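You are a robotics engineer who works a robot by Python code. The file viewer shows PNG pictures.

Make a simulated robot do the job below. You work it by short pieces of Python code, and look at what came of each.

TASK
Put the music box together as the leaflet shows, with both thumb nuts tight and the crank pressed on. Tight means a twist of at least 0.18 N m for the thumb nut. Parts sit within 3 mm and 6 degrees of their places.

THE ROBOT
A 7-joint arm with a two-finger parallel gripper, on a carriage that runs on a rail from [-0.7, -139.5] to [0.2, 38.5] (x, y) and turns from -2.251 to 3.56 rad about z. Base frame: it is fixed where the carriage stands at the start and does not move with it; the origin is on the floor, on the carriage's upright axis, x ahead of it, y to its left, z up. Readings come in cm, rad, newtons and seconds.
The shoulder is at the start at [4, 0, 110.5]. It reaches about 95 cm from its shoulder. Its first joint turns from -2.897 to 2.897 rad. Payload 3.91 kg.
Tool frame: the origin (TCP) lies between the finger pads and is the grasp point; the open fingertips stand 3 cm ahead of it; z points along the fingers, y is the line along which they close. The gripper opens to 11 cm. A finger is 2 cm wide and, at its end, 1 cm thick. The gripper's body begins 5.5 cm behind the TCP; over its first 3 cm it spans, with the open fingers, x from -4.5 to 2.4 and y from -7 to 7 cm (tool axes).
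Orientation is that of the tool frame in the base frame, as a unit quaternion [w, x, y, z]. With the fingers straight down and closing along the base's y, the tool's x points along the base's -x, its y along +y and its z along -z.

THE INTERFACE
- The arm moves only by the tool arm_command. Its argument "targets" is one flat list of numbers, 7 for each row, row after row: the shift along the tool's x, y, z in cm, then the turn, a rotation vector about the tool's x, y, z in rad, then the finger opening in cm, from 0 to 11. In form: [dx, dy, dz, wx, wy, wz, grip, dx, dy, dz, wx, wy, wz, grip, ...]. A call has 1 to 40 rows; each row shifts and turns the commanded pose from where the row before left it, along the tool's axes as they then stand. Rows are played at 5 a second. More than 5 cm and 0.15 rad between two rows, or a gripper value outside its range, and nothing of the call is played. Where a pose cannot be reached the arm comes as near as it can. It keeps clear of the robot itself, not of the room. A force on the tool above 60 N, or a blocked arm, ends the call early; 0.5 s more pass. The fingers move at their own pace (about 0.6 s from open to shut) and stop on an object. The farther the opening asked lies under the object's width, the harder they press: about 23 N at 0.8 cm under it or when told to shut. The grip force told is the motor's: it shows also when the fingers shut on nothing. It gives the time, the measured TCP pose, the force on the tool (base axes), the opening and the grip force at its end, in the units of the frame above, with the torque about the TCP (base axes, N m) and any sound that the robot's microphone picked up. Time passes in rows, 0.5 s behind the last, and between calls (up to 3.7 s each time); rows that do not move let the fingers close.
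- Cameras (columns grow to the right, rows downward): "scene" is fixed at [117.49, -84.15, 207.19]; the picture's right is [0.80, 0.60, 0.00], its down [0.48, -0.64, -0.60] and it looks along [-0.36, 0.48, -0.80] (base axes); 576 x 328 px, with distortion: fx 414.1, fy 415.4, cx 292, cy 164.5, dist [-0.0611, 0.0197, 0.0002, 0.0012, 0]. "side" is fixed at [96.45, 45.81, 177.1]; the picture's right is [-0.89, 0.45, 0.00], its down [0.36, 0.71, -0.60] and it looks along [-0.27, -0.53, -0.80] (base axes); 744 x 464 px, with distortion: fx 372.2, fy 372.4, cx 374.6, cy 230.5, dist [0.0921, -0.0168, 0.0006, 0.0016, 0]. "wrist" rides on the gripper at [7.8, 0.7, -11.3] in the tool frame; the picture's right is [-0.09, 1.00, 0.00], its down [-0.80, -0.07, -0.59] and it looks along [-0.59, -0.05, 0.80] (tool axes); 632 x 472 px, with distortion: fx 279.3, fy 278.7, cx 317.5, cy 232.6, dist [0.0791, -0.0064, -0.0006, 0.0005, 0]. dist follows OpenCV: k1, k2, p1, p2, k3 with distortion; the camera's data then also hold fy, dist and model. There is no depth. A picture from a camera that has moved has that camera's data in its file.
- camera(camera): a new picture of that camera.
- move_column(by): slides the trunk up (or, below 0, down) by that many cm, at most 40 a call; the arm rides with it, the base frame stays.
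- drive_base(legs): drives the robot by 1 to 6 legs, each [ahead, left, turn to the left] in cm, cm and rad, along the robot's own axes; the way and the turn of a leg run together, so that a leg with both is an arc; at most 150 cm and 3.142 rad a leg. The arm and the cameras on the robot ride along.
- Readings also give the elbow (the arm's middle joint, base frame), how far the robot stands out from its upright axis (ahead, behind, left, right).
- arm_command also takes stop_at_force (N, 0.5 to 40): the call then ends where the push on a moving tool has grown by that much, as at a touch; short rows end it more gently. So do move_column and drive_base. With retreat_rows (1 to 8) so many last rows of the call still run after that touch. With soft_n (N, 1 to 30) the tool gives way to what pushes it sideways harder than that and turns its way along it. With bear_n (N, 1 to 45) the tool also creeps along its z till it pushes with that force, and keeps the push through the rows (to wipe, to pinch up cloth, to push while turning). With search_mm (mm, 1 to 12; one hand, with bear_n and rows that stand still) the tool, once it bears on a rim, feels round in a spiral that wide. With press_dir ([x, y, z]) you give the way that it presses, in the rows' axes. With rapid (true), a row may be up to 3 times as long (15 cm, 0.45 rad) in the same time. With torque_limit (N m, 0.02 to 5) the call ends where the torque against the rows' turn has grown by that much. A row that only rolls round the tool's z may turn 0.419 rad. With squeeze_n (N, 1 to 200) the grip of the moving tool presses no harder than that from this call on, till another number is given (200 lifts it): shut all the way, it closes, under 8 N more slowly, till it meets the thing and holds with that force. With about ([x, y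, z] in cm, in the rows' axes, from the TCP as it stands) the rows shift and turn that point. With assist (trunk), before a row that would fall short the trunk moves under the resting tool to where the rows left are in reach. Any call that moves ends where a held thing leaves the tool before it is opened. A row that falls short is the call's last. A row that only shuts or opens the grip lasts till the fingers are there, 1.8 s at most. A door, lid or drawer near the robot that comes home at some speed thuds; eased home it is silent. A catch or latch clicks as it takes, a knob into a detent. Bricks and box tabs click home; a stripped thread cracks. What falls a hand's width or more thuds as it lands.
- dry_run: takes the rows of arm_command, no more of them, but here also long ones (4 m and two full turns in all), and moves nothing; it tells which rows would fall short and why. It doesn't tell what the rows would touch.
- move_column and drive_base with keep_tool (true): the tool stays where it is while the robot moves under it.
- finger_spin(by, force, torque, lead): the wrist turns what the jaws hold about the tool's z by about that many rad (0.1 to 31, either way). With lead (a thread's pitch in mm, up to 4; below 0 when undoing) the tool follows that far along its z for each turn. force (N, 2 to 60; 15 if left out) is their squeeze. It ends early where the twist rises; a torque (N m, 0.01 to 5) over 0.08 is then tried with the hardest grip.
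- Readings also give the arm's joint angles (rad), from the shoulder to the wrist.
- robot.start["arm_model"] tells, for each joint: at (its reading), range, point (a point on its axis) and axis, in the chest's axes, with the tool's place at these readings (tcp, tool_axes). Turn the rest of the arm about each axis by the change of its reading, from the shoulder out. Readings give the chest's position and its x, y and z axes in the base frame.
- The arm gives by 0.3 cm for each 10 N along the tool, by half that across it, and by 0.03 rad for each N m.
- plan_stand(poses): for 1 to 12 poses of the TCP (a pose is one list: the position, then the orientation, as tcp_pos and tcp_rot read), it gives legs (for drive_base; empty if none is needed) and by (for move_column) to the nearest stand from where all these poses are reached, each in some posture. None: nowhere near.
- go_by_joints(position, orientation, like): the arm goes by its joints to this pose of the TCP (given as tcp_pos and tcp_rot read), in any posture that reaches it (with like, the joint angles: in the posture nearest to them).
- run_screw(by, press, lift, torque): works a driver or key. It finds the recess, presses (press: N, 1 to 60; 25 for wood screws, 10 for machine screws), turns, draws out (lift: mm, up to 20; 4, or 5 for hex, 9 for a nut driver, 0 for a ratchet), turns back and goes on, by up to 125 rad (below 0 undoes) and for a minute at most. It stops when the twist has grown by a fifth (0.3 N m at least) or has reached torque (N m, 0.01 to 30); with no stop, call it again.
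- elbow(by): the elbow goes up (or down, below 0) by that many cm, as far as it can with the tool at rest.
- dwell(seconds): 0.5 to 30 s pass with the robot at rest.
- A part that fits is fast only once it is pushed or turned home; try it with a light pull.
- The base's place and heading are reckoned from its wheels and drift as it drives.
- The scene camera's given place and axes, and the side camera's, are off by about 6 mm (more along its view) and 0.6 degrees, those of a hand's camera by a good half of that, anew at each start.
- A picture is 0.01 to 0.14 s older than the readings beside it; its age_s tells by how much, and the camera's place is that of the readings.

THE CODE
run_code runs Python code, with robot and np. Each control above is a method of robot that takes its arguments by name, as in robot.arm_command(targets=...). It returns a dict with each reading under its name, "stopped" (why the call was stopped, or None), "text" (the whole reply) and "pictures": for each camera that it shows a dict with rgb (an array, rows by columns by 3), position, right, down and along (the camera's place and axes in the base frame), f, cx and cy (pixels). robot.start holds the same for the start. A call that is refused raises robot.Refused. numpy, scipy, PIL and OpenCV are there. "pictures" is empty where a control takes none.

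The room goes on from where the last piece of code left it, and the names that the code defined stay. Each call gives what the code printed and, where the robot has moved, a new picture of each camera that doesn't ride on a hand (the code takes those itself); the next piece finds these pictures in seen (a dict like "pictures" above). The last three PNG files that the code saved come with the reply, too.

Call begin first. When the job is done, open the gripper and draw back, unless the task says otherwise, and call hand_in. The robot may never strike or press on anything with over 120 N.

Request:
begin()

```text
The code runs in /workdir/runs/start0.
time_s: 0.0
tcp_pos: [33.36, -30.69, 125.55]
tcp_rot: [0.0, 0.0, 1.0, -0.001]
force: [-0.4, -0.2, -0.3]
wrist_torque: [0.01, -0.02, 0.04]
opening: 11.0
grip_force: 0.0
joint angles: [0.747, 0.07, -0.061, 1.663, 0.003, 1.408, -0.81]
elbow: [8.45, -4.31, 147.91]
trunk travel left (down, up): [-55.0, 4.0]
robot x, y, heading: [0.11, -0.17, 0.001]
stands out: [39.0, 20.9, 59.5, 160.6]
chest position: [-0.02, -0.01, 110.61]
chest axes: [[1.0, 0.0, 0.0], [0.0, 1.0, 0.0], [0.0, 0.0, 1.0]]
at 0 s; pictures: scene, side
```

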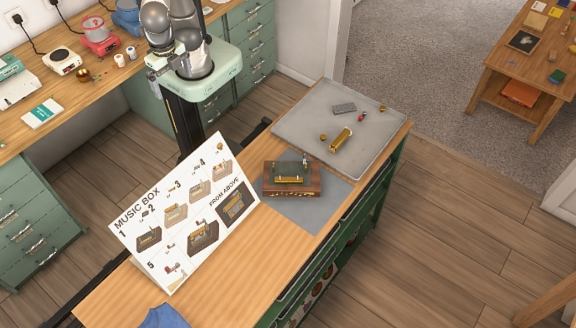

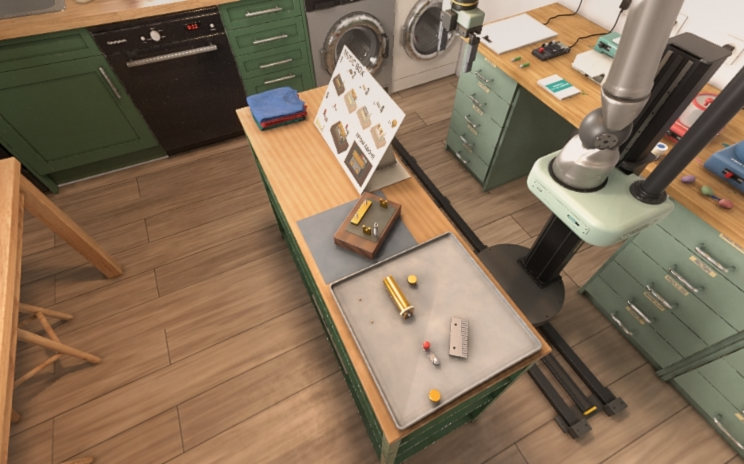

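```python
import cv2
from PIL import Image
print({k:v for k,v in robot.start.items() if k not in ('pictures','text')})
for k,p in robot.start['pictures'].items():
    print(k,{a:b for a,b in p.items() if a!='rgb'})
def crop(p,box,s,name):
    im=Image.fromarray(p['rgb'] if isinstance(p,dict) else p).crop(box)
    im=im.resize((int(im.width*s),int(im.height*s)),Image.LANCZOS); im.save(name)
crop(robot.start['pictures']['scene'],(100,120,280,300),6,'a.png')
crop(robot.start['pictures']['side'],(290,170,560,440),4,'b.png')
r=robot.camera(camera='wrist')
print({a:b for a,b in r['pictures']['wrist'].items() if a!='rgb'})
Image.fromarray(r['pictures']['wrist']['rgb']).save('c.png')
```

```text
{'stopped': None, 'time_s': 0.0, 'tcp_pos': [33.36, -30.69, 125.55], 'tcp_rot': [0.0, 0.0, 1.0, -0.001], 'force': [-0.4, -0.2, -0.3], 'wrist_torque': [0.01, -0.02, 0.04], 'opening': 11.0, 'grip_force': 0.0, 'joint angles': [0.747, 0.07, -0.061, 1.663, 0.003, 1.408, -0.81], 'elbow': [8.45, -4.31, 147.91], 'trunk travel left (down, up)': [-55.0, 4.0], 'robot x, y, heading': [0.11, -0.17, 0.001], 'stands out': [39.0, 20.9, 59.5, 160.6], 'chest position': [-0.02, -0.01, 110.61], 'chest axes': [[1.0, 0.0, 0.0], [0.0, 1.0, 0.0], [0.0, 0.0, 1.0]], 'arm_model': {'at': [0.74718, 0.06981, -0.06161, 1.66312, 0.00436, 1.40866, -0.80931], 'range': [[-2.86234, 2.86234], [-1.46608, 2.05949], [-2.56563, 2.56563], [0.03491, 2.56563], [-2.86234, 2.86234], [-2.00713, 2.00713], [-3.00197, 3.00197]], 'point': [[4.0, 0.0, -16.0], [4.0, 0.0, 0.0], [4.58, -0.54, 11.37], [8.55, -4.53, 37.64], [16.83, -13.19, 39.52], [33.5, -30.68, 35.57], [33.5, -30.68, 28.57]], 'axis': [[0.0, 0.0, -1.0], [0.6796, 0.7336, 0.0], [0.0512, -0.0474, 0.9976], [0.7233, 0.6905, -0.0043], [0.6809, -0.7143, -0.1614], [0.7238, 0.69, -0.0001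], [0.0, -0.0001, -1.0]], 'slides': [False, False, False, False, False, False, False], 'tcp': [33.5, -30.68, 15.07], 'tool_axes': [[-1.0, 0.0, 0.0], [0.0, 1.0, -0.0001], [0.0, -0.0001, -1.0]]}}
scene {'position': array([117.49, -84.15, 207.19]), 'right': array([0.8006, 0.5992, 0.    ]), 'down': array([ 0.4772, -0.6376, -0.6047]), 'along': array([-0.3623,  0.4841, -0.7964]), 'f': 414.1, 'cx': 292.0, 'cy': 164.5, 'fy': 415.4, 'dist': array([-0.0611,  0.0197,  0.0002,  0.0012,  0.    ]), 'model': 'radial', 'age_s': 0.066}
wrist {'position': array([ 25.65, -29.98, 136.79]), 'right': array([ 0.0881,  0.9961, -0.0011]), 'down': array([ 0.8006, -0.0702,  0.5951]), 'along': array([ 0.5927, -0.0533, -0.8036]), 'f': 279.3, 'cx': 317.5, 'cy': 232.6, 'fy': 278.7, 'dist': array([ 0.0791, -0.0064, -0.0006,  0.0005,  0.    ]), 'model': 'radial', 'age_s': 0.069}
side {'position': array([ 96.45,  45.81, 177.1 ]), 'right': array([-0.8912,  0.4536,  0.    ]), 'down': array([ 0.3636,  0.7144, -0.5979]), 'along': array([-0.2712, -0.5328, -0.8016]), 'f': 372.2, 'cx': 374.6, 'cy': 230.5, 'fy': 372.4, 'dist': array([ 0.0921, -0.0168,  0.0006,  0.0016,  0.    ]), 'model': 'radial', 'age_s': 0.078}
{'position': array([ 25.65, -29.98, 136.79]), 'right': array([ 0.0881,  0.9961, -0.0011]), 'down': array([ 0.8006, -0.0702,  0.5951]), 'along': array([ 0.5927, -0.0533, -0.8036]), 'f': 279.3, 'cx': 317.5, 'cy': 232.6, 'fy': 278.7, 'dist': array([ 0.0791, -0.0064, -0.0006,  0.0005,  0.    ]), 'model': 'radial', 'age_s': 0.069}
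at 0 s; pictures: a.png, b.png, c.png
```

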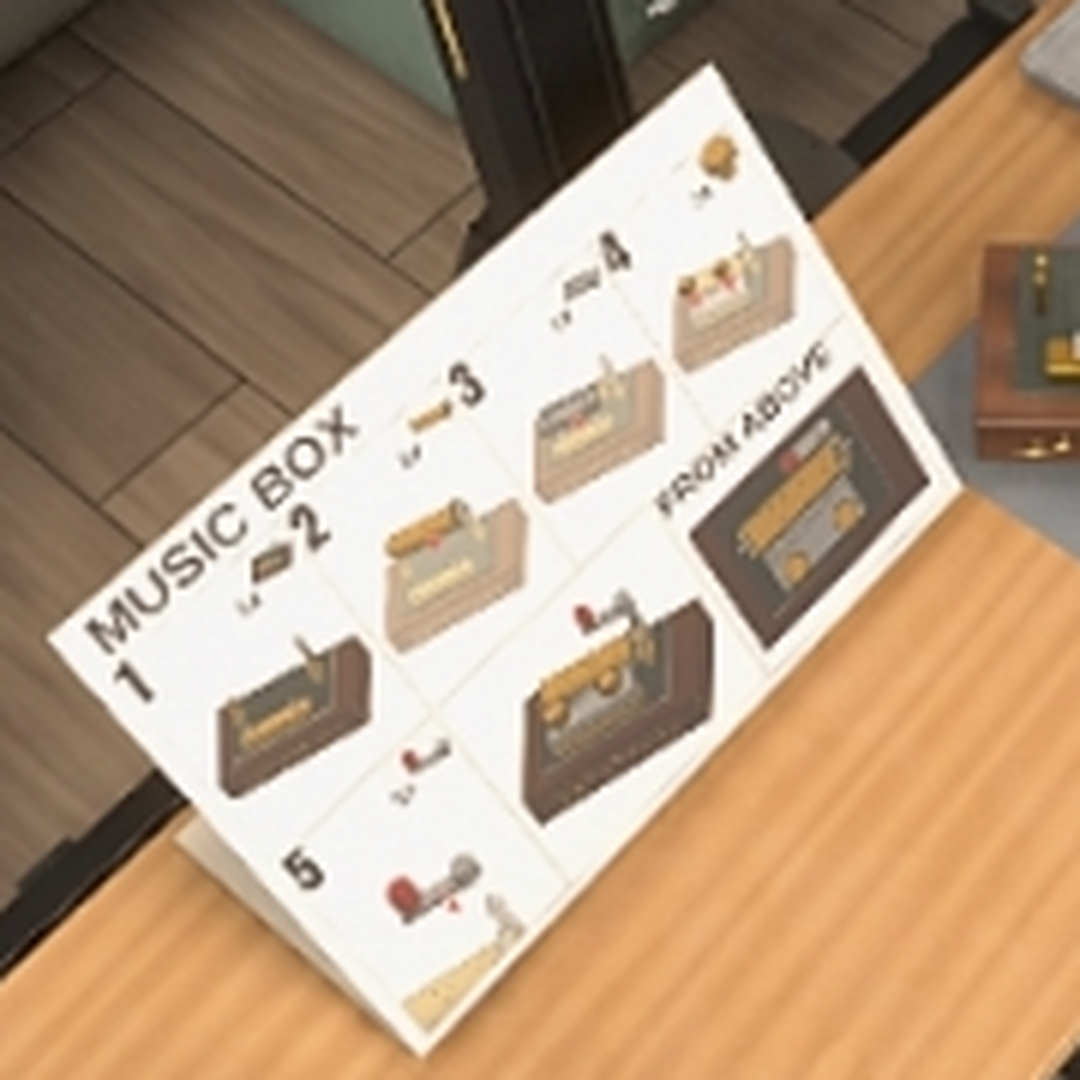

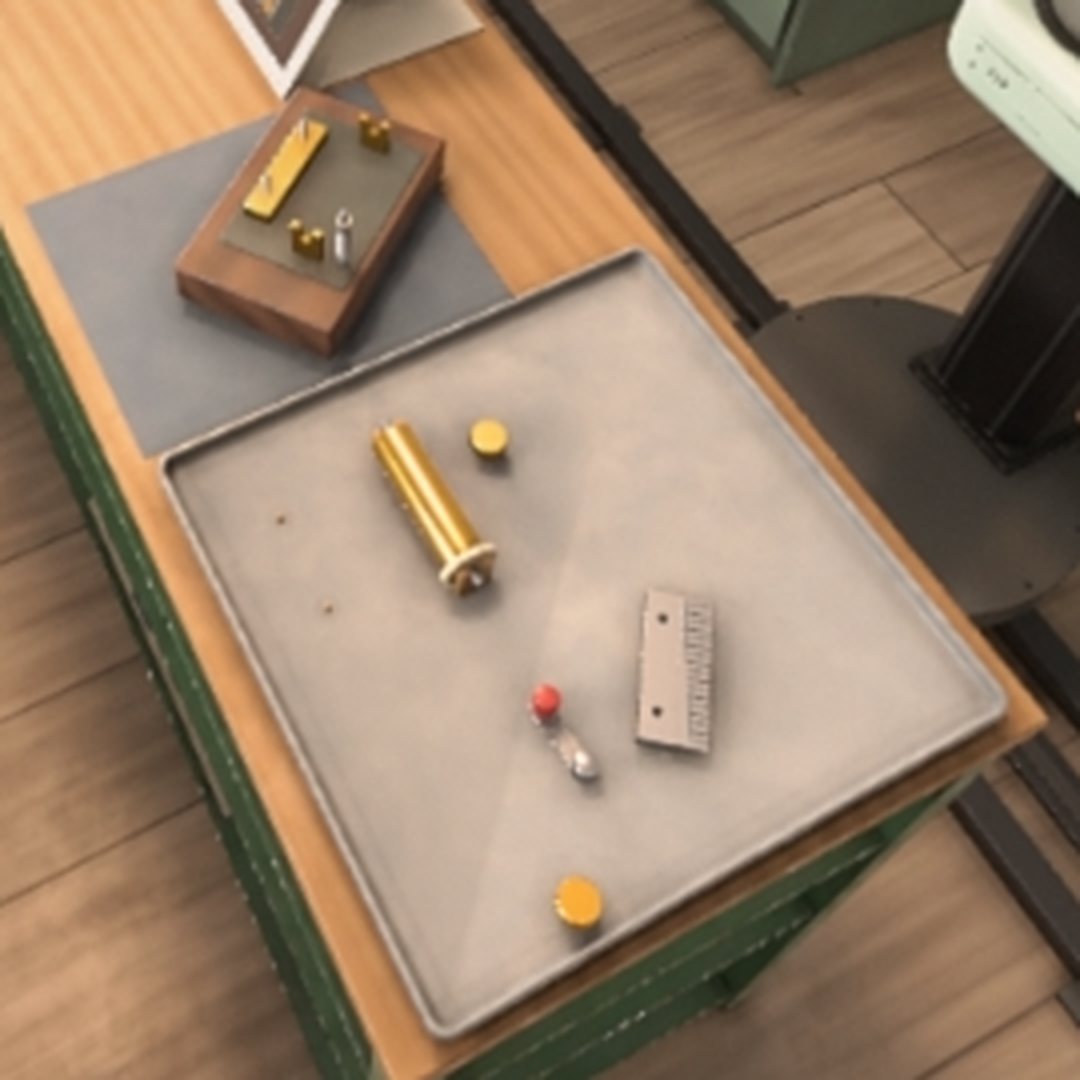

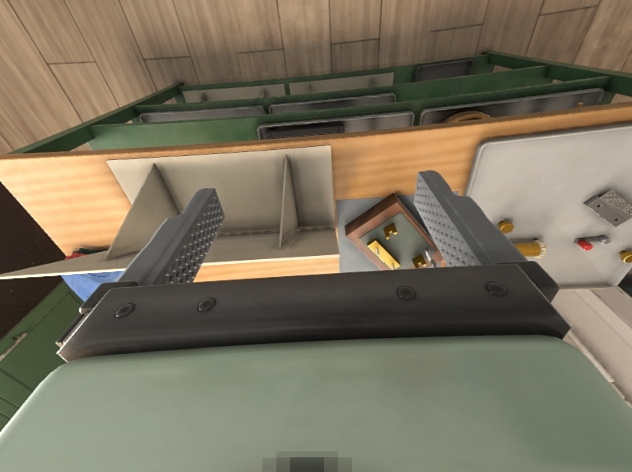

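```python
from scipy.spatial.transform import Rotation as Rot
np.set_printoptions(precision=3,suppress=True,linewidth=150)
def K_(p): return np.array([[p['f'],0,p['cx']],[0,p.get('fy',p['f']),p['cy']],[0,0,1.]])
def Rc(p): return np.array([p['right'],p['down'],p['along']]).T
def ray(p,uv):
    n=cv2.undistortPointsIter(np.array([[uv]],float),K_(p),np.array(p['dist'],float),None,None,(3,100,1e-9))[0,0]
    d=Rc(p)@np.array([n[0],n[1],1.]); return np.array(p['position'],float),d/np.linalg.norm(d)
def proj(p,X):
    X=np.atleast_2d(np.array(X,float)); c=(X-p['position'])@Rc(p)
    return cv2.projectPoints(c,np.zeros(3),np.zeros(3),K_(p),np.array(p['dist'],float))[0][:,0]
def onz(p,uv,z):
    o,d=ray(p,uv); return o+d*(z-o[2])/d[2]
def tri(obs):
    A=np.zeros((3,3));b=np.zeros(3);rs=[]
    for p,uv in obs:
        o,d=ray(p,uv);M=np.eye(3)-np.outer(d,d);A+=M;b+=M@o;rs.append((o,M))
    X=np.linalg.solve(A,b); return X,np.array([np.linalg.norm(M@(X-o)) for o,M in rs])
S0=robot.start['pictures']['scene'];D0=robot.start['pictures']['side']
for n,a,b in [('nut1',(323,137),(412,280)),('nut2',(382.5,108),(434.5,395.5)),('knob',(360.5,118),(426.5,345)),('comb',(344,108),(459,338)),
  ('leafTR',(218.5,130.5),(405,114)),('leafTL',(108,226),(345,45)),('leafBR',(260,201),(361,194)),('leafBL',(170.5,296),(314,121)),('traycorner',(324,77),(541,347)),('traycorner2',(408,115),(400,429)),('shaft',(304,156),(376,224))]:
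    print(n,*tri([(S0,a),(D0,b)]))
crop(S0,(250,70,420,240),6,'a.png')
```

```text
nut1 [64.79   6.001 87.816] [0.007 0.007]
nut2 [75.297 33.143 88.021] [0.132 0.132]
knob [71.    22.938 88.099] [0.192 0.192]
comb [62.455 24.691 86.966] [0.031 0.031]
leafTR [ 48.493 -29.606 112.378] [0.058 0.058]
leafTL [ 47.831 -71.479 112.024] [0.194 0.194]
leafBR [ 63.018 -29.838  86.31 ] [0.075 0.075]
leafBL [ 62.865 -71.725  86.506] [0.089 0.089]
traycorner [45.958 35.016 87.243] [0.363 0.363]
traycorner2 [85.432 35.38  88.5  ] [0.221 0.221]
shaft [ 67.449 -10.529  95.039] [0.126 0.126]
at 0 s; pictures: a.png
```

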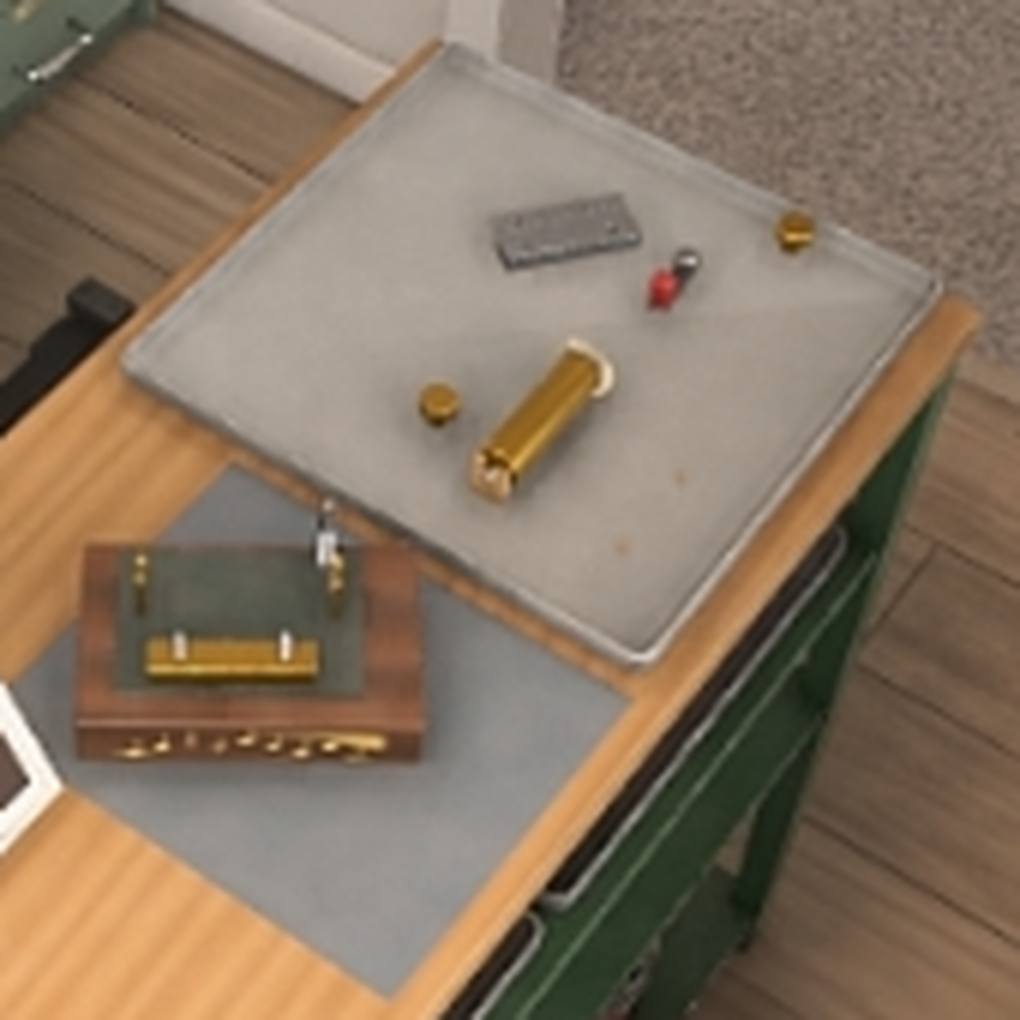

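```python
import pickle
ST={'r':robot.start,'grip':11.0}
def q2R(q): return Rot.from_quat([q[1],q[2],q[3],q[0]]).as_matrix()
def R2q(R):
    q=Rot.from_matrix(R).as_quat(); return [float(q[3]),float(q[0]),float(q[1]),float(q[2])]
def upd(r):
    if 'tcp_pos' in r: ST['r']=r
    return r
def pose(): return np.array(ST['r']['tcp_pos'],float),q2R(ST['r']['tcp_rot'])
def Rdown(yaw,tilt=0.):
    # yaw: heading of tool x in base (deg); tilt: turn about tool y (deg), + swings z toward +x of tool
    a=np.radians(yaw); x=np.array([np.cos(a),np.sin(a),0]); z=np.array([0,0,-1.]); y=np.cross(z,x)
    return np.array([x,y,z]).T@Rot.from_rotvec([0,np.radians(tilt),0]).as_matrix()
def mkrows(p0,R0,p1,R1,g,step=4.,astep=0.13,nmin=1):
    w=Rot.from_matrix(R0.T@R1).as_rotvec(); p1=np.array(p1,float)
    n=max(nmin,int(np.ceil(np.linalg.norm(p1-p0)/step)),int(np.ceil(np.linalg.norm(w)/astep)))
    rows=[];R=R0.copy()
    for i in range(n):
        rows.append(list(R.T@((p1-p0)/n))+list(w/n)+[g]); R=R@Rot.from_rotvec(w/n).as_matrix()
    return rows
def flat(rows): return [float(x) for r in rows for x in r]
def show(r=None):
    r=r or ST['r']; R=q2R(r['tcp_rot'])
    print('t',r['time_s'],'pos',r['tcp_pos'],'yaw %.2f'%np.degrees(np.arctan2(R[1,0],R[0,0])),'z',R[:,2],'F',r['force'],'T',r['wrist_torque'],'open',r['opening'],'gf',r['grip_force'],'stop',r['stopped'])
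    ex={k:v for k,v in r.items() if k not in robot.start and k not in('text','pictures')}
    if ex: print('   ',ex)
def goto(p1=None,R1=None,g=None,step=4.,astep=0.13,hold=1,quiet=False,**kw):
    p0,R0=pose()
    if p1 is None:p1=p0
    if R1 is None:R1=R0
    if g is not None: ST['grip']=g
    rows=mkrows(p0,R0,p1,R1,ST['grip'],step,astep)+[[0,0,0,0,0,0,ST['grip']]]*hold
    while rows:
        r=upd(robot.arm_command(targets=flat(rows[:40]),**kw)); rows=rows[40:]
        if r['stopped']: break
    if not quiet: show(r)
    return r
def dry(p1,R1):
    p0,R0=pose(); r=robot.dry_run(targets=flat(mkrows(p0,R0,p1,R1,ST['grip'])[:40])); print(r['text']); return r
PICS={}
def snap(name,save=None,s=1.5):
    r=robot.camera(camera='wrist'); p=r['pictures']['wrist']; upd(r)
    p['tcp']=np.array(ST['r']['tcp_pos'],float); p['Rt']=q2R(ST['r']['tcp_rot']); PICS[name]=p
    if save: crop(p,(0,0,632,330),s,save)
    return p
r=robot.camera(camera='wrist'); print(r['text'], r.keys())
for tilt in (-15,-22,-30):
  for x in (62,66):
    print(tilt,x,robot.plan_stand(poses=[[x,-50,113]+R2q(Rdown(0,tilt))])['text'])
```

```text
taken dict_keys(['stopped', 'text', 'taken', 'pictures'])
-15 62 legs: [[-0.18, -37.97, 0.0]]
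by: 0.0
-15 66 legs: None
by: None
-22 62 legs: [[-0.18, -37.97, 0.0]]
by: 0.0
-22 66 legs: None
by: None
-30 62 legs: None
by: None
-30 66 legs: None
by: None
at 0 s; pictures: scene, side
```

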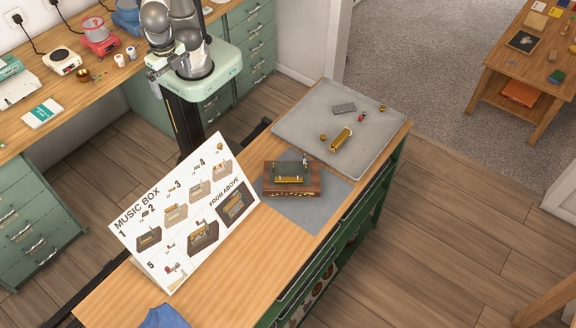

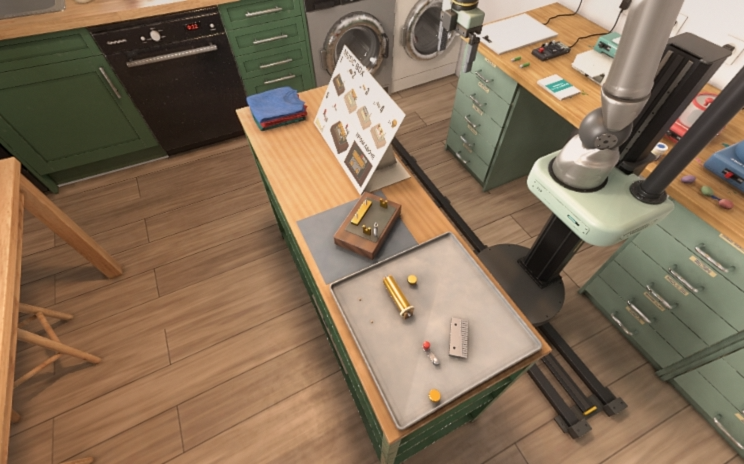

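```python
goto([40,-28,127],Rdown(95))
goto([45,-18,127],Rdown(10))
print(ST['r']['joint angles'])
r=upd(robot.drive_base(legs=[[0,-32,0]])); print(r['text'])
dry([62,-48,122],Rdown(10,-20))
dry([62,-48,113],Rdown(10,-20))
```

```text
t 3.0 pos [40.11, -28.05, 127.04] yaw 94.78 z [ 0.  0. -1.] F [-0.1, 0.1, 0.2] T [-0.01, 0.03, 0.03] open 11.0 gf 0.1 stop None
    {"joints allow a turn about the tool's z of": [2.269, -3.84]}
t 6.0 pos [44.98, -17.97, 127.0] yaw 10.21 z [-0.002 -0.    -1.   ] F [0.2, 0.4, 0.9] T [0.0, 0.01, 0.02] open 11.0 gf 0.2 stop None
    {"joints allow a turn about the tool's z of": [0.349, -5.585]}
[0.305, 0.127, -0.119, 1.555, 0.014, 1.461, 2.541]
time_s: 8.3
tcp_pos: [44.85, -50.16, 126.91]
tcp_rot: [0.0, 0.996, 0.089, 0.0]
force: [0.3, 0.0, -0.5]
wrist_torque: [0.01, -0.02, -0.01]
opening: 11.0
grip_force: 0.0
joint angles: [0.305, 0.127, -0.119, 1.555, 0.014, 1.461, 2.538]
elbow: [12.0, -35.27, 147.45]
trunk travel left (down, up): [-55.0, 4.0]
robot x, y, heading: [0.04, -32.38, -0.004]
stands out: [55.1, 20.9, 91.8, 128.3]
chest position: [-0.13, -32.2, 110.55]
chest axes: [[1.0, 0.0, 0.0], [0.0, 1.0, 0.0001], [0.0, -0.0001, 1.0]]
every row is in reach
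every row is in reach
at 8 s; pictures: scene, side
```

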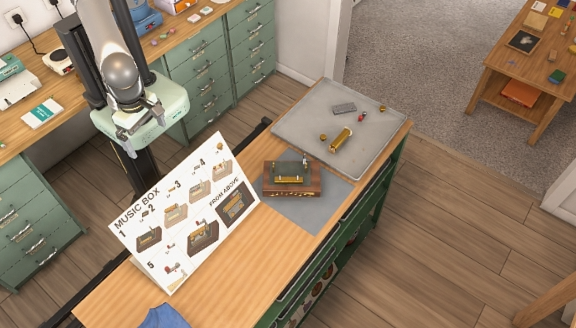

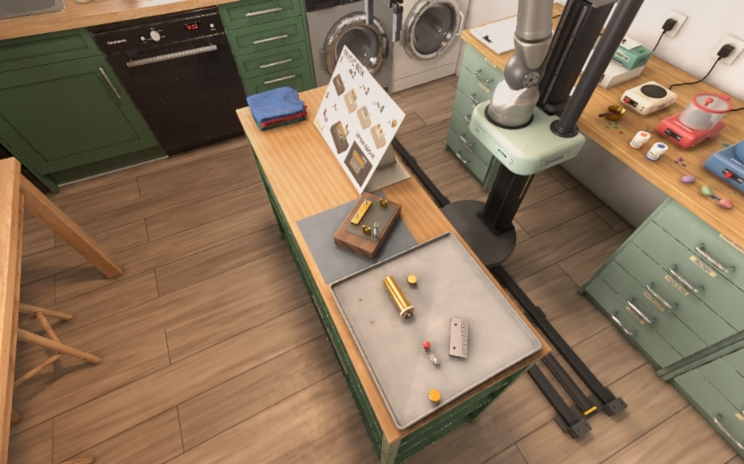

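```python
goto([62,-48,124],Rdown(10,-20))
goto([63,-47,113],Rdown(10,-20))
print(ST['r']['joint angles'],ST['r']['elbow'])
snap('l1','a.png',2)
for q in ([65,-42,102],[66,-42,100],[66,-42,97]): dry(q,Rdown(10,-20))
```

```text
t 9.9 pos [60.57, -48.04, 124.25] yaw 9.85 z [-0.308 -0.056 -0.95 ] F [0.1, 0.0, 0.6] T [-0.03, 0.01, 0.01] open 11.0 gf 0.1 stop None
    {'out of reach, approached as far as the arm can': 'row 5 (row 5: joint 6 at its end (1 is at the shoulder); short by 1.4 cm and 0.035 rad)', "joints allow a turn about the tool's z of": [0.349, -5.76]}
t 11.2 pos [62.97, -47.12, 113.02] yaw 10.00 z [-0.337 -0.061 -0.94 ] F [-0.2, 0.6, 0.1] T [0.0, -0.04, -0.04] open 11.0 gf 0.1 stop None
    {"joints allow a turn about the tool's z of": [0.349, -6.109]}
[0.122, 0.86, -0.197, 0.829, -0.002, 1.777, 2.693] [34.46, -36.83, 132.5]
every row is in reach
every row is in reach
every row is in reach
at 11 s; pictures: scene, side, a.png
```

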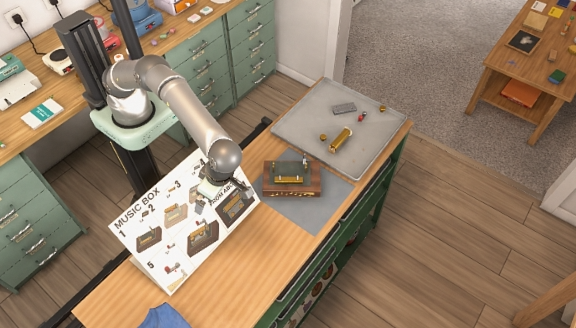

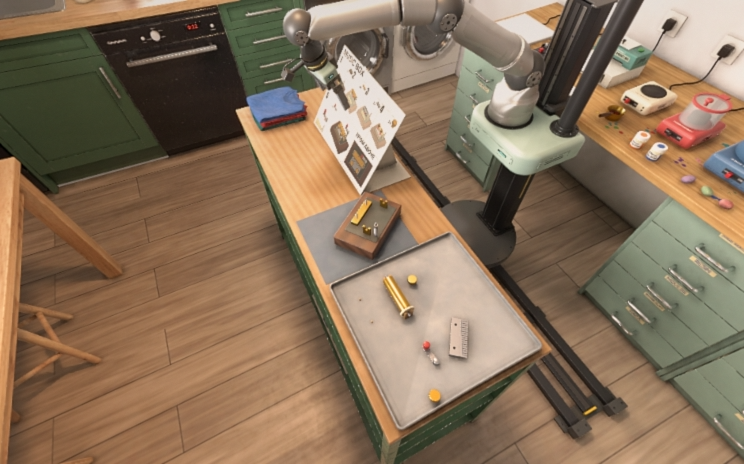

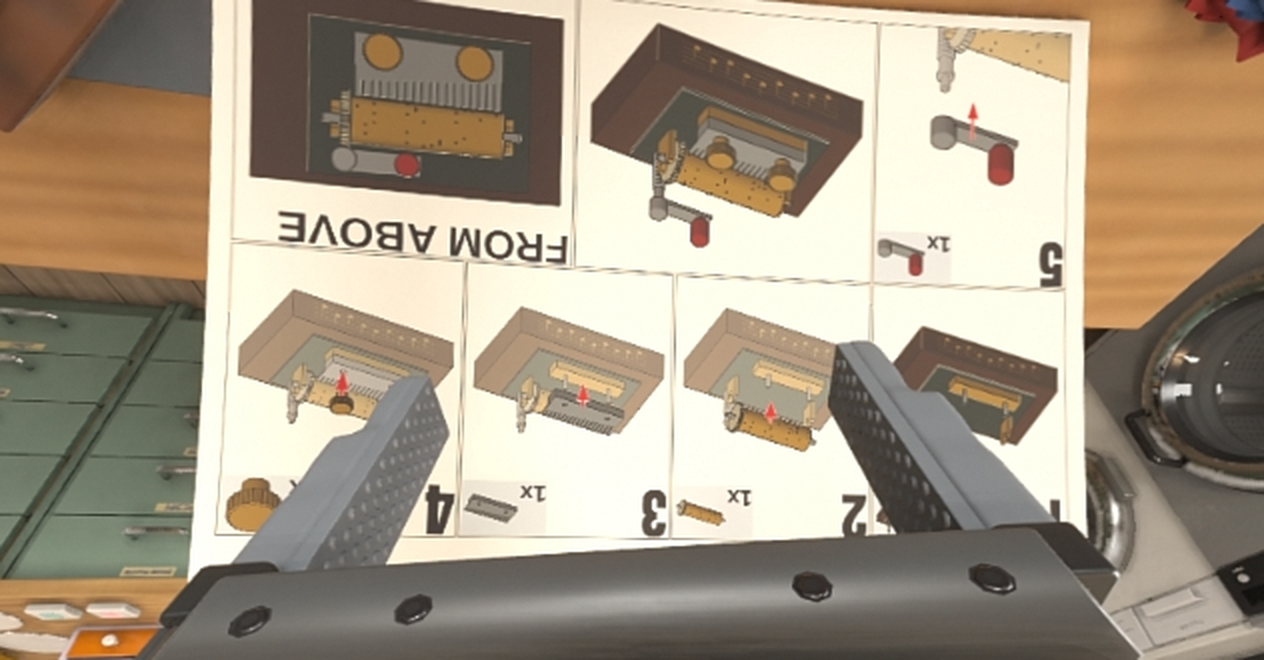

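```python
def rect(p,O,U,V,w,h,s):
    # O: top-left, U: right, V: down (unit), w,h in cm, s px/cm
    u,v=np.meshgrid((np.arange(int(w*s))+.5)/s,(np.arange(int(h*s))+.5)/s)
    X=np.array(O)+u[...,None]*U+v[...,None]*V
    c=(X-p['position'])@Rc(p); x=c[...,0]/c[...,2];y=c[...,1]/c[...,2];r2=x*x+y*y
    k1,k2,p1,p2,k3=p['dist']; f=1+k1*r2+k2*r2*r2
    xd=x*f+2*p1*x*y+p2*(r2+2*x*x); yd=y*f+p1*(r2+2*y*y)+2*p2*x*y
    mx=(xd*p['f']+p['cx']).astype('f4');my=(yd*p.get('fy',p['f'])+p['cy']).astype('f4')
    mx[(c[...,2]<=0)|(r2>4)]=-99
    return cv2.remap(p['rgb'],mx,my,cv2.INTER_CUBIC)
LO=np.array([47.83,-71.5,112.1]);LU=np.array([0.01,1,0]);LV=np.array([14.8,-0.2,-25.8]);LV/=np.linalg.norm(LV)
Image.fromarray(rect(PICS['l1'],LO,LU,LV,43,31,34)).save('a.png')
goto([64,-42,102],Rdown(10,-20)); print(ST['r']['elbow'])
snap('l2')
Image.fromarray(rect(PICS['l2'],LO+LU*12+LV*12,LU,LV,31,19,48)).save('b.png')
goto([63.5,-58,103],Rdown(10,-20)); print(ST['r']['elbow'])
snap('l3')
Image.fromarray(rect(PICS['l3'],LO+LV*5,LU,LV,28,26,44)).save('c.png')
```

```text
t 12.5 pos [63.86, -41.94, 101.9] yaw 9.95 z [-0.341 -0.055 -0.938] F [0.4, -0.7, -0.6] T [-0.01, -0.02, -0.03] open 11.0 gf 0.1 stop None
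    {"joints allow a turn about the tool's z of": [0.349, -6.283]}
[36.64, -34.11, 130.2]
t 14.0 pos [63.58, -58.08, 103.09] yaw 10.50 z [-0.338 -0.061 -0.939] F [0.0, -0.5, -0.6] T [0.0, 0.01, 0.02] open 11.0 gf 0.2 stop None
    {"joints allow a turn about the tool's z of": [0.524, -5.76]}
[37.52, -42.84, 125.52]
at 14 s; pictures: scene, side, a.png, b.png, c.png
```

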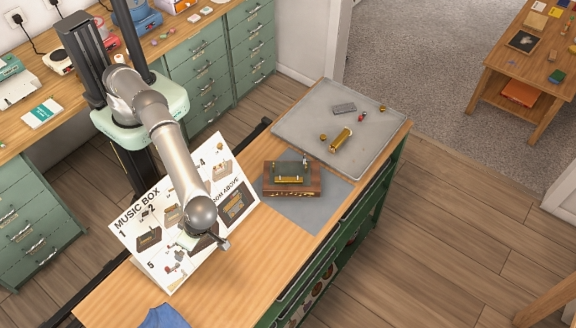

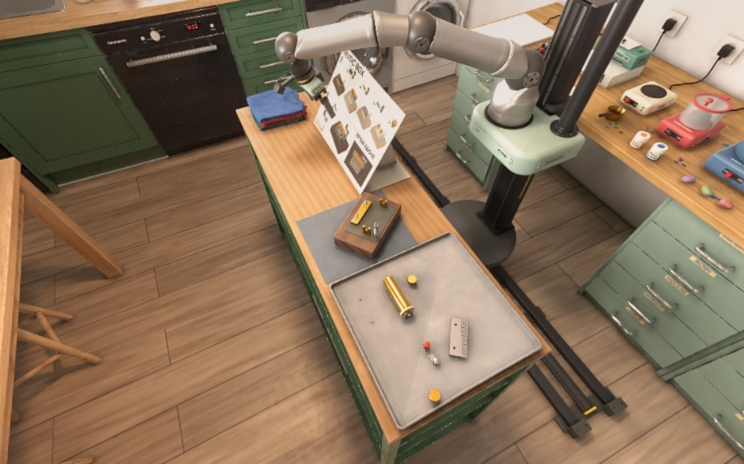

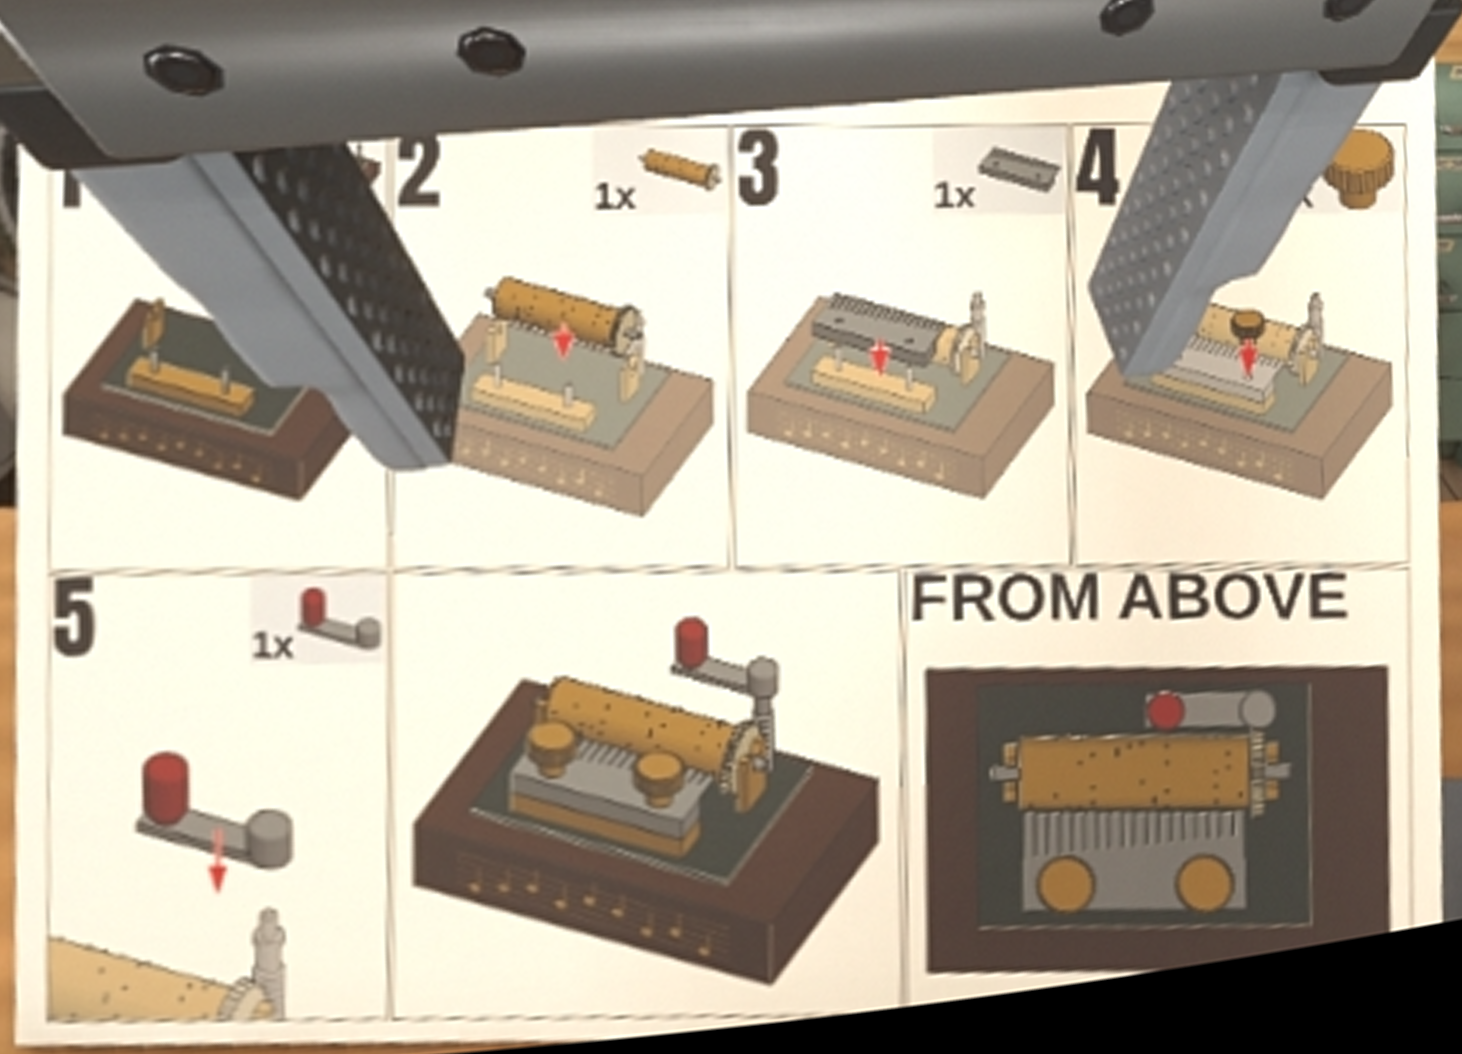

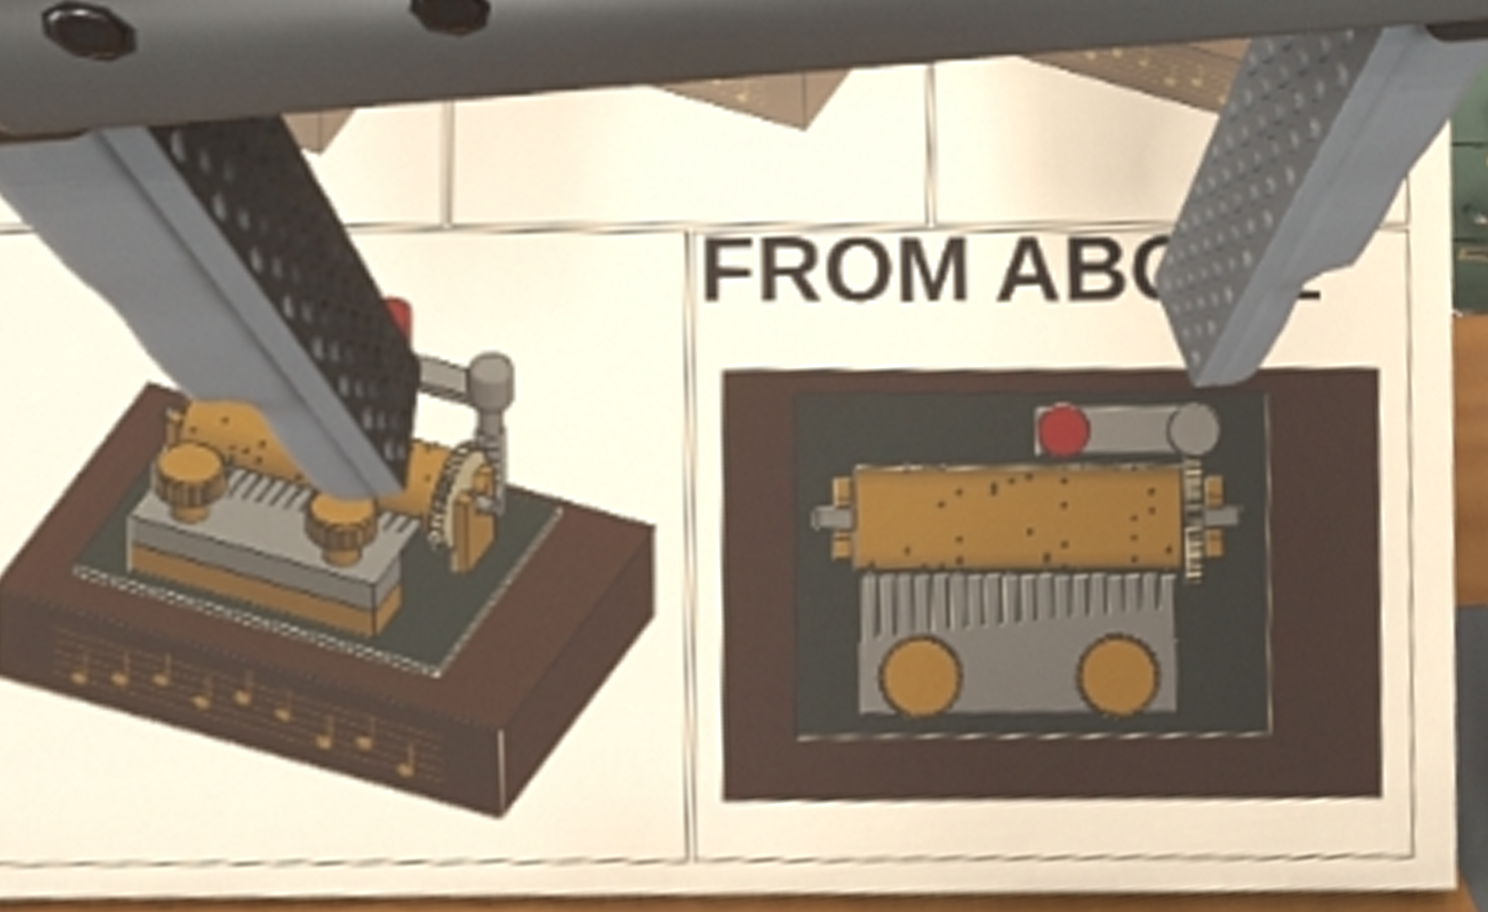

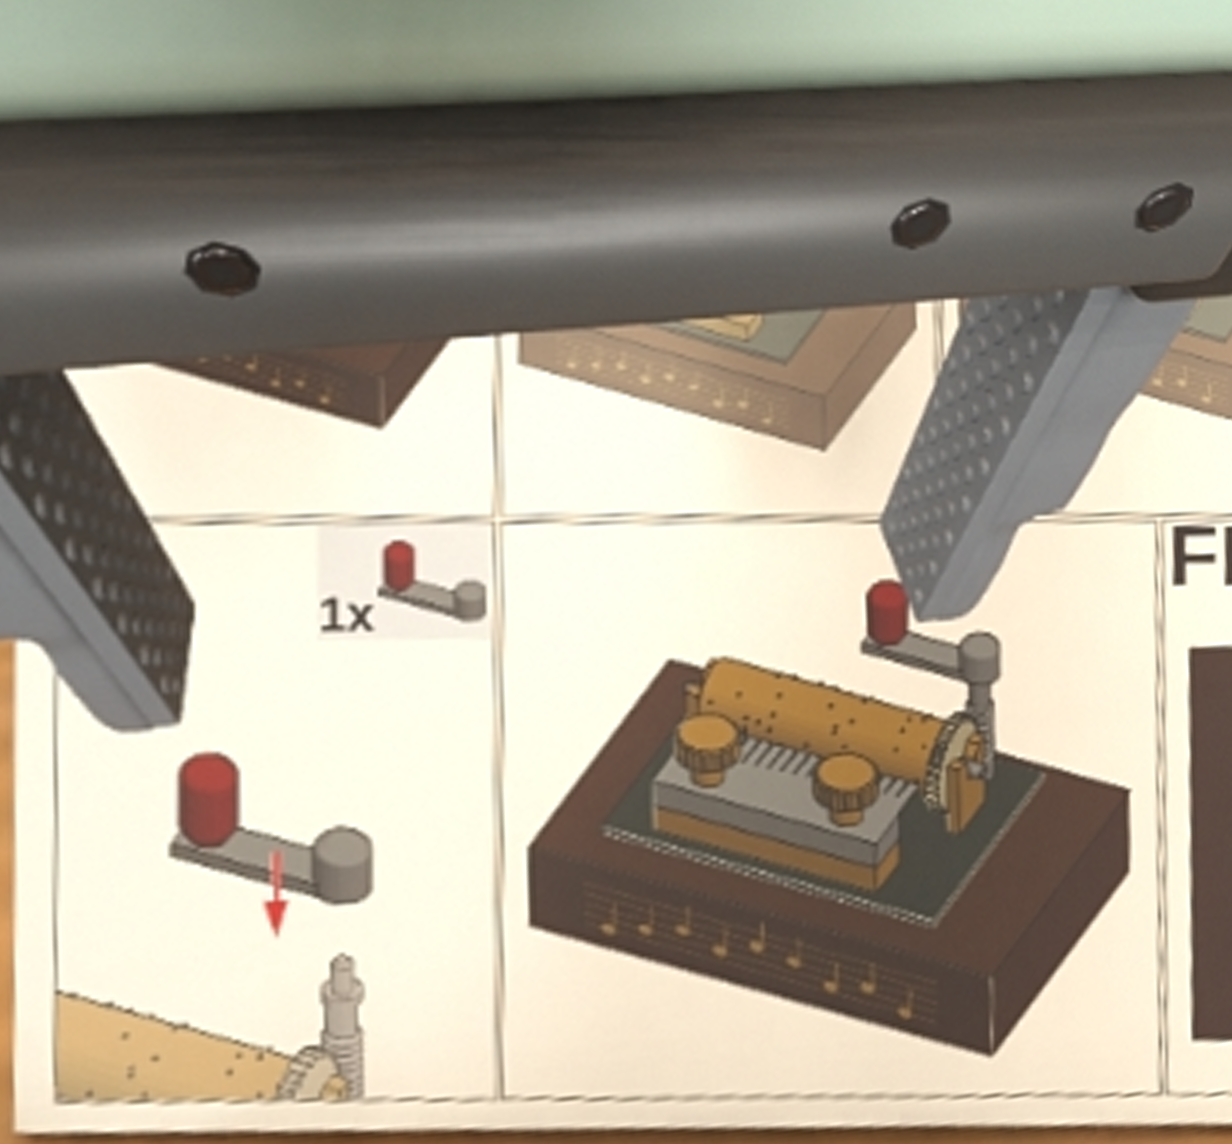

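```python
goto([63,-50,114],Rdown(15,-15))
goto([62,-42,123],Rdown(40,0))
goto([58,-38,123],Rdown(127,0))
r=upd(robot.drive_base(legs=[[0,27,0]])); print(r['text'])
goto([64,-15,106],Rdown(127))
snap('b1','a.png',2)
```

```text
t 15.3 pos [63.23, -49.83, 114.01] yaw 14.57 z [-0.247 -0.068 -0.967] F [0.4, 1.3, -0.6] T [0.0, 0.01, 0.03] open 11.0 gf 0.0 stop None
    {"joints allow a turn about the tool's z of": [0.524, -5.934]}
t 16.6 pos [61.72, -42.24, 123.02] yaw 40.35 z [ 0.001 -0.002 -1.   ] F [0.4, -0.6, -0.4] T [-0.02, -0.01, 0.02] open 11.0 gf 0.1 stop None
    {"joints allow a turn about the tool's z of": [0.873, -5.76]}
t 19.6 pos [58.2, -37.85, 122.95] yaw 126.77 z [ 0.001  0.002 -1.   ] F [0.0, 1.1, 0.4] T [-0.01, -0.03, -0.03] open 11.0 gf 0.1 stop None
    {"joints allow a turn about the tool's z of": [2.269, -4.538]}
time_s: 21.7
tcp_pos: [58.39, -10.95, 123.01]
tcp_rot: [0.001, 0.449, 0.893, 0.001]
force: [0.8, 1.1, -0.2]
wrist_torque: [0.0, 0.02, 0.03]
opening: 11.0
grip_force: 0.0
joint angles: [0.229, 0.408, 0.185, 1.286, -0.073, 1.452, 0.881]
elbow: [22.07, -8.84, 143.87]
trunk travel left (down, up): [-55.0, 4.0]
robot x, y, heading: [0.16, -5.78, -0.001]
stands out: [64.6, 20.9, 64.9, 155.2]
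chest position: [0.14, -5.39, 110.52]
chest axes: [[1.0, 0.0, 0.0], [0.0, 1.0, -0.0001], [0.0, 0.0001, 1.0]]
t 23.4 pos [63.92, -14.81, 106.09] yaw 127.18 z [-0.004  0.002 -1.   ] F [0.0, -0.2, 0.1] T [0.0, 0.0, 0.03] open 11.0 gf 0.1 stop None
    {"joints allow a turn about the tool's z of": [2.793, -4.363]}
at 23 s; pictures: scene, side, a.png
```

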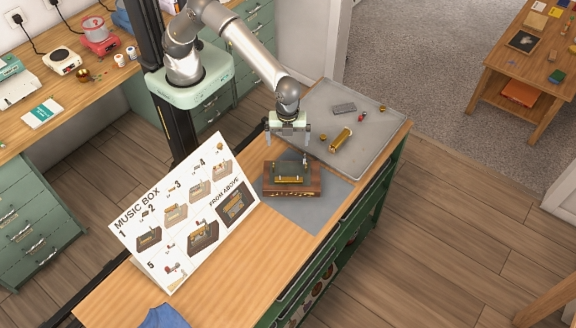

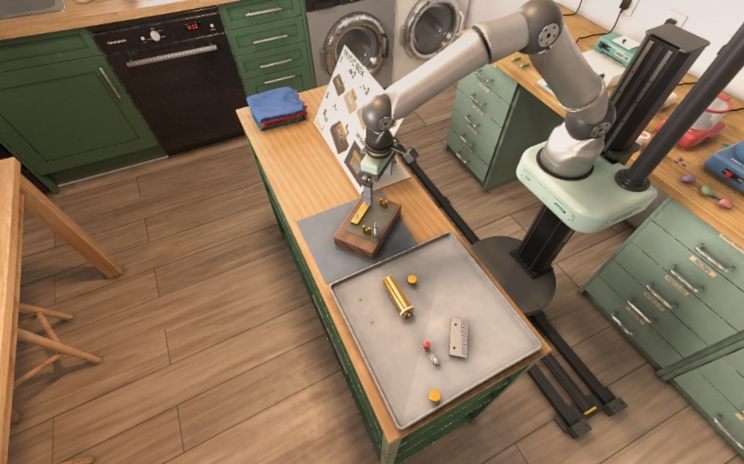

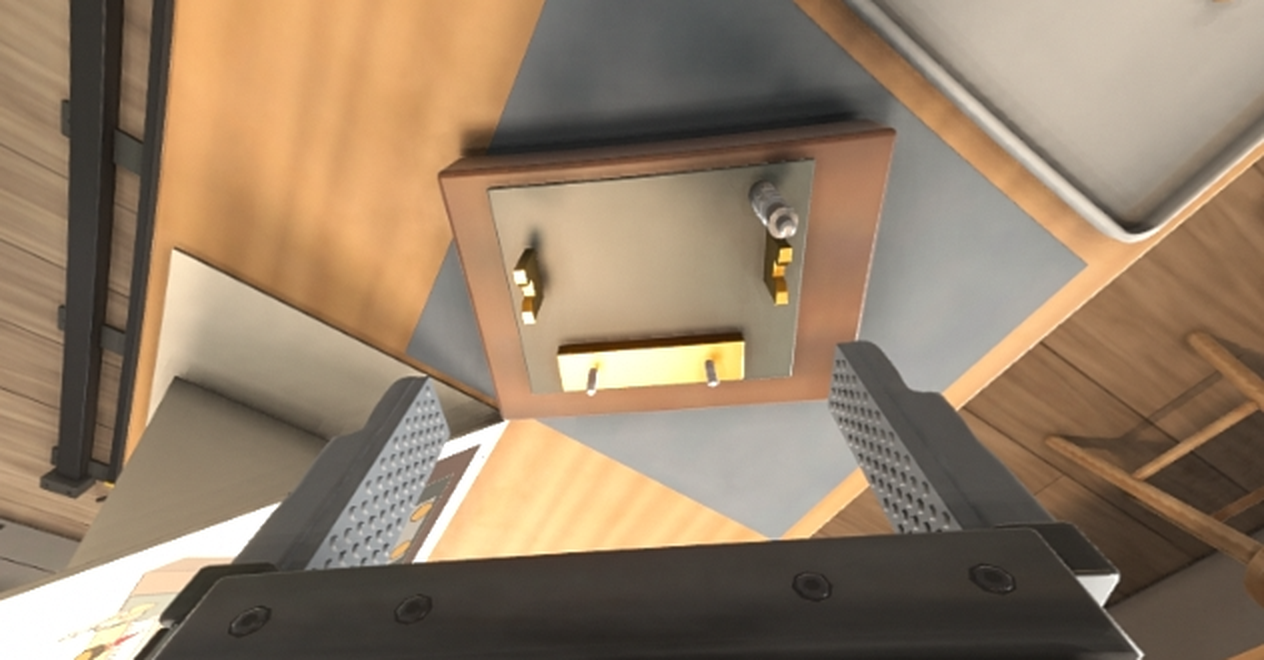

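```python
ST['cmd']=pose(); LOG=[]
def go(p1=None,R1=None,g=None,step=4.,astep=0.13,hold=1,quiet=False,**kw):
    p0,R0=ST['cmd']
    p1=p0 if p1 is None else np.array(p1,float)
    if R1 is None:R1=R0
    if g is not None: ST['grip']=g
    rows=mkrows(p0,R0,p1,R1,ST['grip'],step,astep)+[[0,0,0,0,0,0,ST['grip']]]*hold
    bad=False
    while rows:
        r=upd(robot.arm_command(targets=flat(rows[:40]),**kw)); rows=rows[40:]
        if r['stopped'] or any('out of reach' in k for k in r): bad=True;break
    pm,Rm=pose()
    ST['cmd']=(pm,Rm) if bad else (p1,R1)
    e=pm-p1; ew=np.degrees(Rot.from_matrix(Rm@R1.T).as_rotvec()); LOG.append((p1,R1,pm,Rm))
    if not quiet or bad:
        print('t',r['time_s'],'pos',pm,'err',e,'rerr',ew,'F',r['force'],'T',r['wrist_torque'],'op',r['opening'],'gf',r['grip_force'],'stop',r['stopped'])
        ex={k:v for k,v in r.items() if k not in robot.start and k not in('text','pictures') and not k.startswith('joints allow')}
        if ex: print('   ',ex)
    return r
_snap=snap
def snap(name,save=None,s=2):
    p=_snap(name,save,s); p['cmd']=(ST['cmd'][0].copy(),ST['cmd'][1].copy()); return p
ims=[]
for i,yaw in enumerate((127,82,37,172,217,262,307)):
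    if yaw==172: go([65,-16,102],Rdown(100),quiet=True)
    go([65,-16,101],Rdown(yaw),hold=2); p=snap('c%d'%i); ims.append(p['rgb'][:300])
    print('   cam in tool',p['Rt'].T@(p['position']-p['tcp']),p['Rt'].T@p['along'],ST['r']['joint angles'])
ims.append(ims[0]*0)
Image.fromarray(np.vstack([np.hstack(ims[i:i+2]) for i in range(0,8,2)])).save('a.png')
```

```text
t 25.0 pos [ 64.97 -16.26 100.83] err [-0.03 -0.26 -0.17] rerr [-0.308 -0.103 -0.386] F [0.4, 0.0, -0.6] T [0.0, 0.02, -0.01] op 11.0 gf 0.1 stop None
    {'mean force': [0.04, 0.15, -0.23]}
   cam in tool [  7.917   0.712 -11.194] [-0.592 -0.052  0.804] [0.251, 0.756, 0.122, 1.332, -0.101, 1.059, 0.82]
t 26.8 pos [ 65.02 -16.11 100.81] err [ 0.02 -0.11 -0.19] rerr [-0.087 -0.075 -0.275] F [-0.6, -0.6, 0.6] T [-0.03, -0.02, 0.0] op 11.0 gf 0.1 stop None
    {'mean force': [-0.1, 0.33, -0.21]}
   cam in tool [  7.851   0.601 -11.289] [-0.592 -0.054  0.804] [0.155, 0.754, -0.033, 1.332, 0.024, 1.056, 1.522]
t 28.7 pos [ 65.01 -16.19 100.95] err [ 0.01 -0.19 -0.05] rerr [-0.036  0.109 -0.166] F [0.7, 0.6, -0.1] T [0.03, -0.02, -0.02] op 11.0 gf 0.1 stop None
    {'mean force': [0.07, 0.17, -0.19]}
   cam in tool [  7.755   0.62  -11.215] [-0.591 -0.052  0.805] [0.044, 0.764, -0.22, 1.328, 0.173, 1.068, 2.21]
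t 33.4 pos [ 64.94 -16.14 100.88] err [-0.06 -0.14 -0.12] rerr [-0.138 -0.335 -0.147] F [0.1, 0.7, -0.1] T [0.02, 0.03, 0.02] op 11.0 gf 0.2 stop None
    {'mean force': [-0.26, -0.01, -0.23]}
   cam in tool [  7.913   0.557 -11.34 ] [-0.592 -0.052  0.804] [0.356, 0.768, 0.293, 1.335, -0.232, 1.066, 0.113]
t 35.4 pos [ 64.94 -16.28 100.86] err [-0.06 -0.28 -0.14] rerr [-0.109 -0.036 -0.166] F [-0.5, 0.1, 0.8] T [-0.04, 0.01, 0.02] op 11.0 gf 0.1 stop None
    {'mean force': [-0.34, 0.31, -0.35]}
   cam in tool [  7.776   0.7   -11.236] [-0.592 -0.05   0.805] [0.464, 0.801, 0.482, 1.33, -0.384, 1.101, -0.579]
t 37.3 pos [ 64.95 -16.24 100.91] err [-0.05 -0.24 -0.09] rerr [-0.086 -0.075 -0.189] F [0.0, 0.4, -0.2] T [-0.01, -0.03, 0.04] op 11.0 gf 0.0 stop None
    {'mean force': [-0.48, 0.2, 0.2]}
   cam in tool [  7.852   0.593 -11.301] [-0.592 -0.053  0.804] [0.548, 0.838, 0.634, 1.332, -0.511, 1.133, -1.286]
t 39.2 pos [ 65.09 -16.31 100.88] err [ 0.09 -0.31 -0.12] rerr [-0.154 -0.051  0.024] F [0.5, 0.8, 0.0] T [-0.02, 0.02, 0.0] op 11.0 gf 0.0 stop None
    {'mean force': [0.33, 0.06, 0.07]}
   cam in tool [  7.682   0.809 -11.229] [-0.591 -0.052  0.805] [0.634, 0.895, 0.805, 1.333, -0.656, 1.182, -1.991]
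at 39 s; pictures: scene, side, a.png
```

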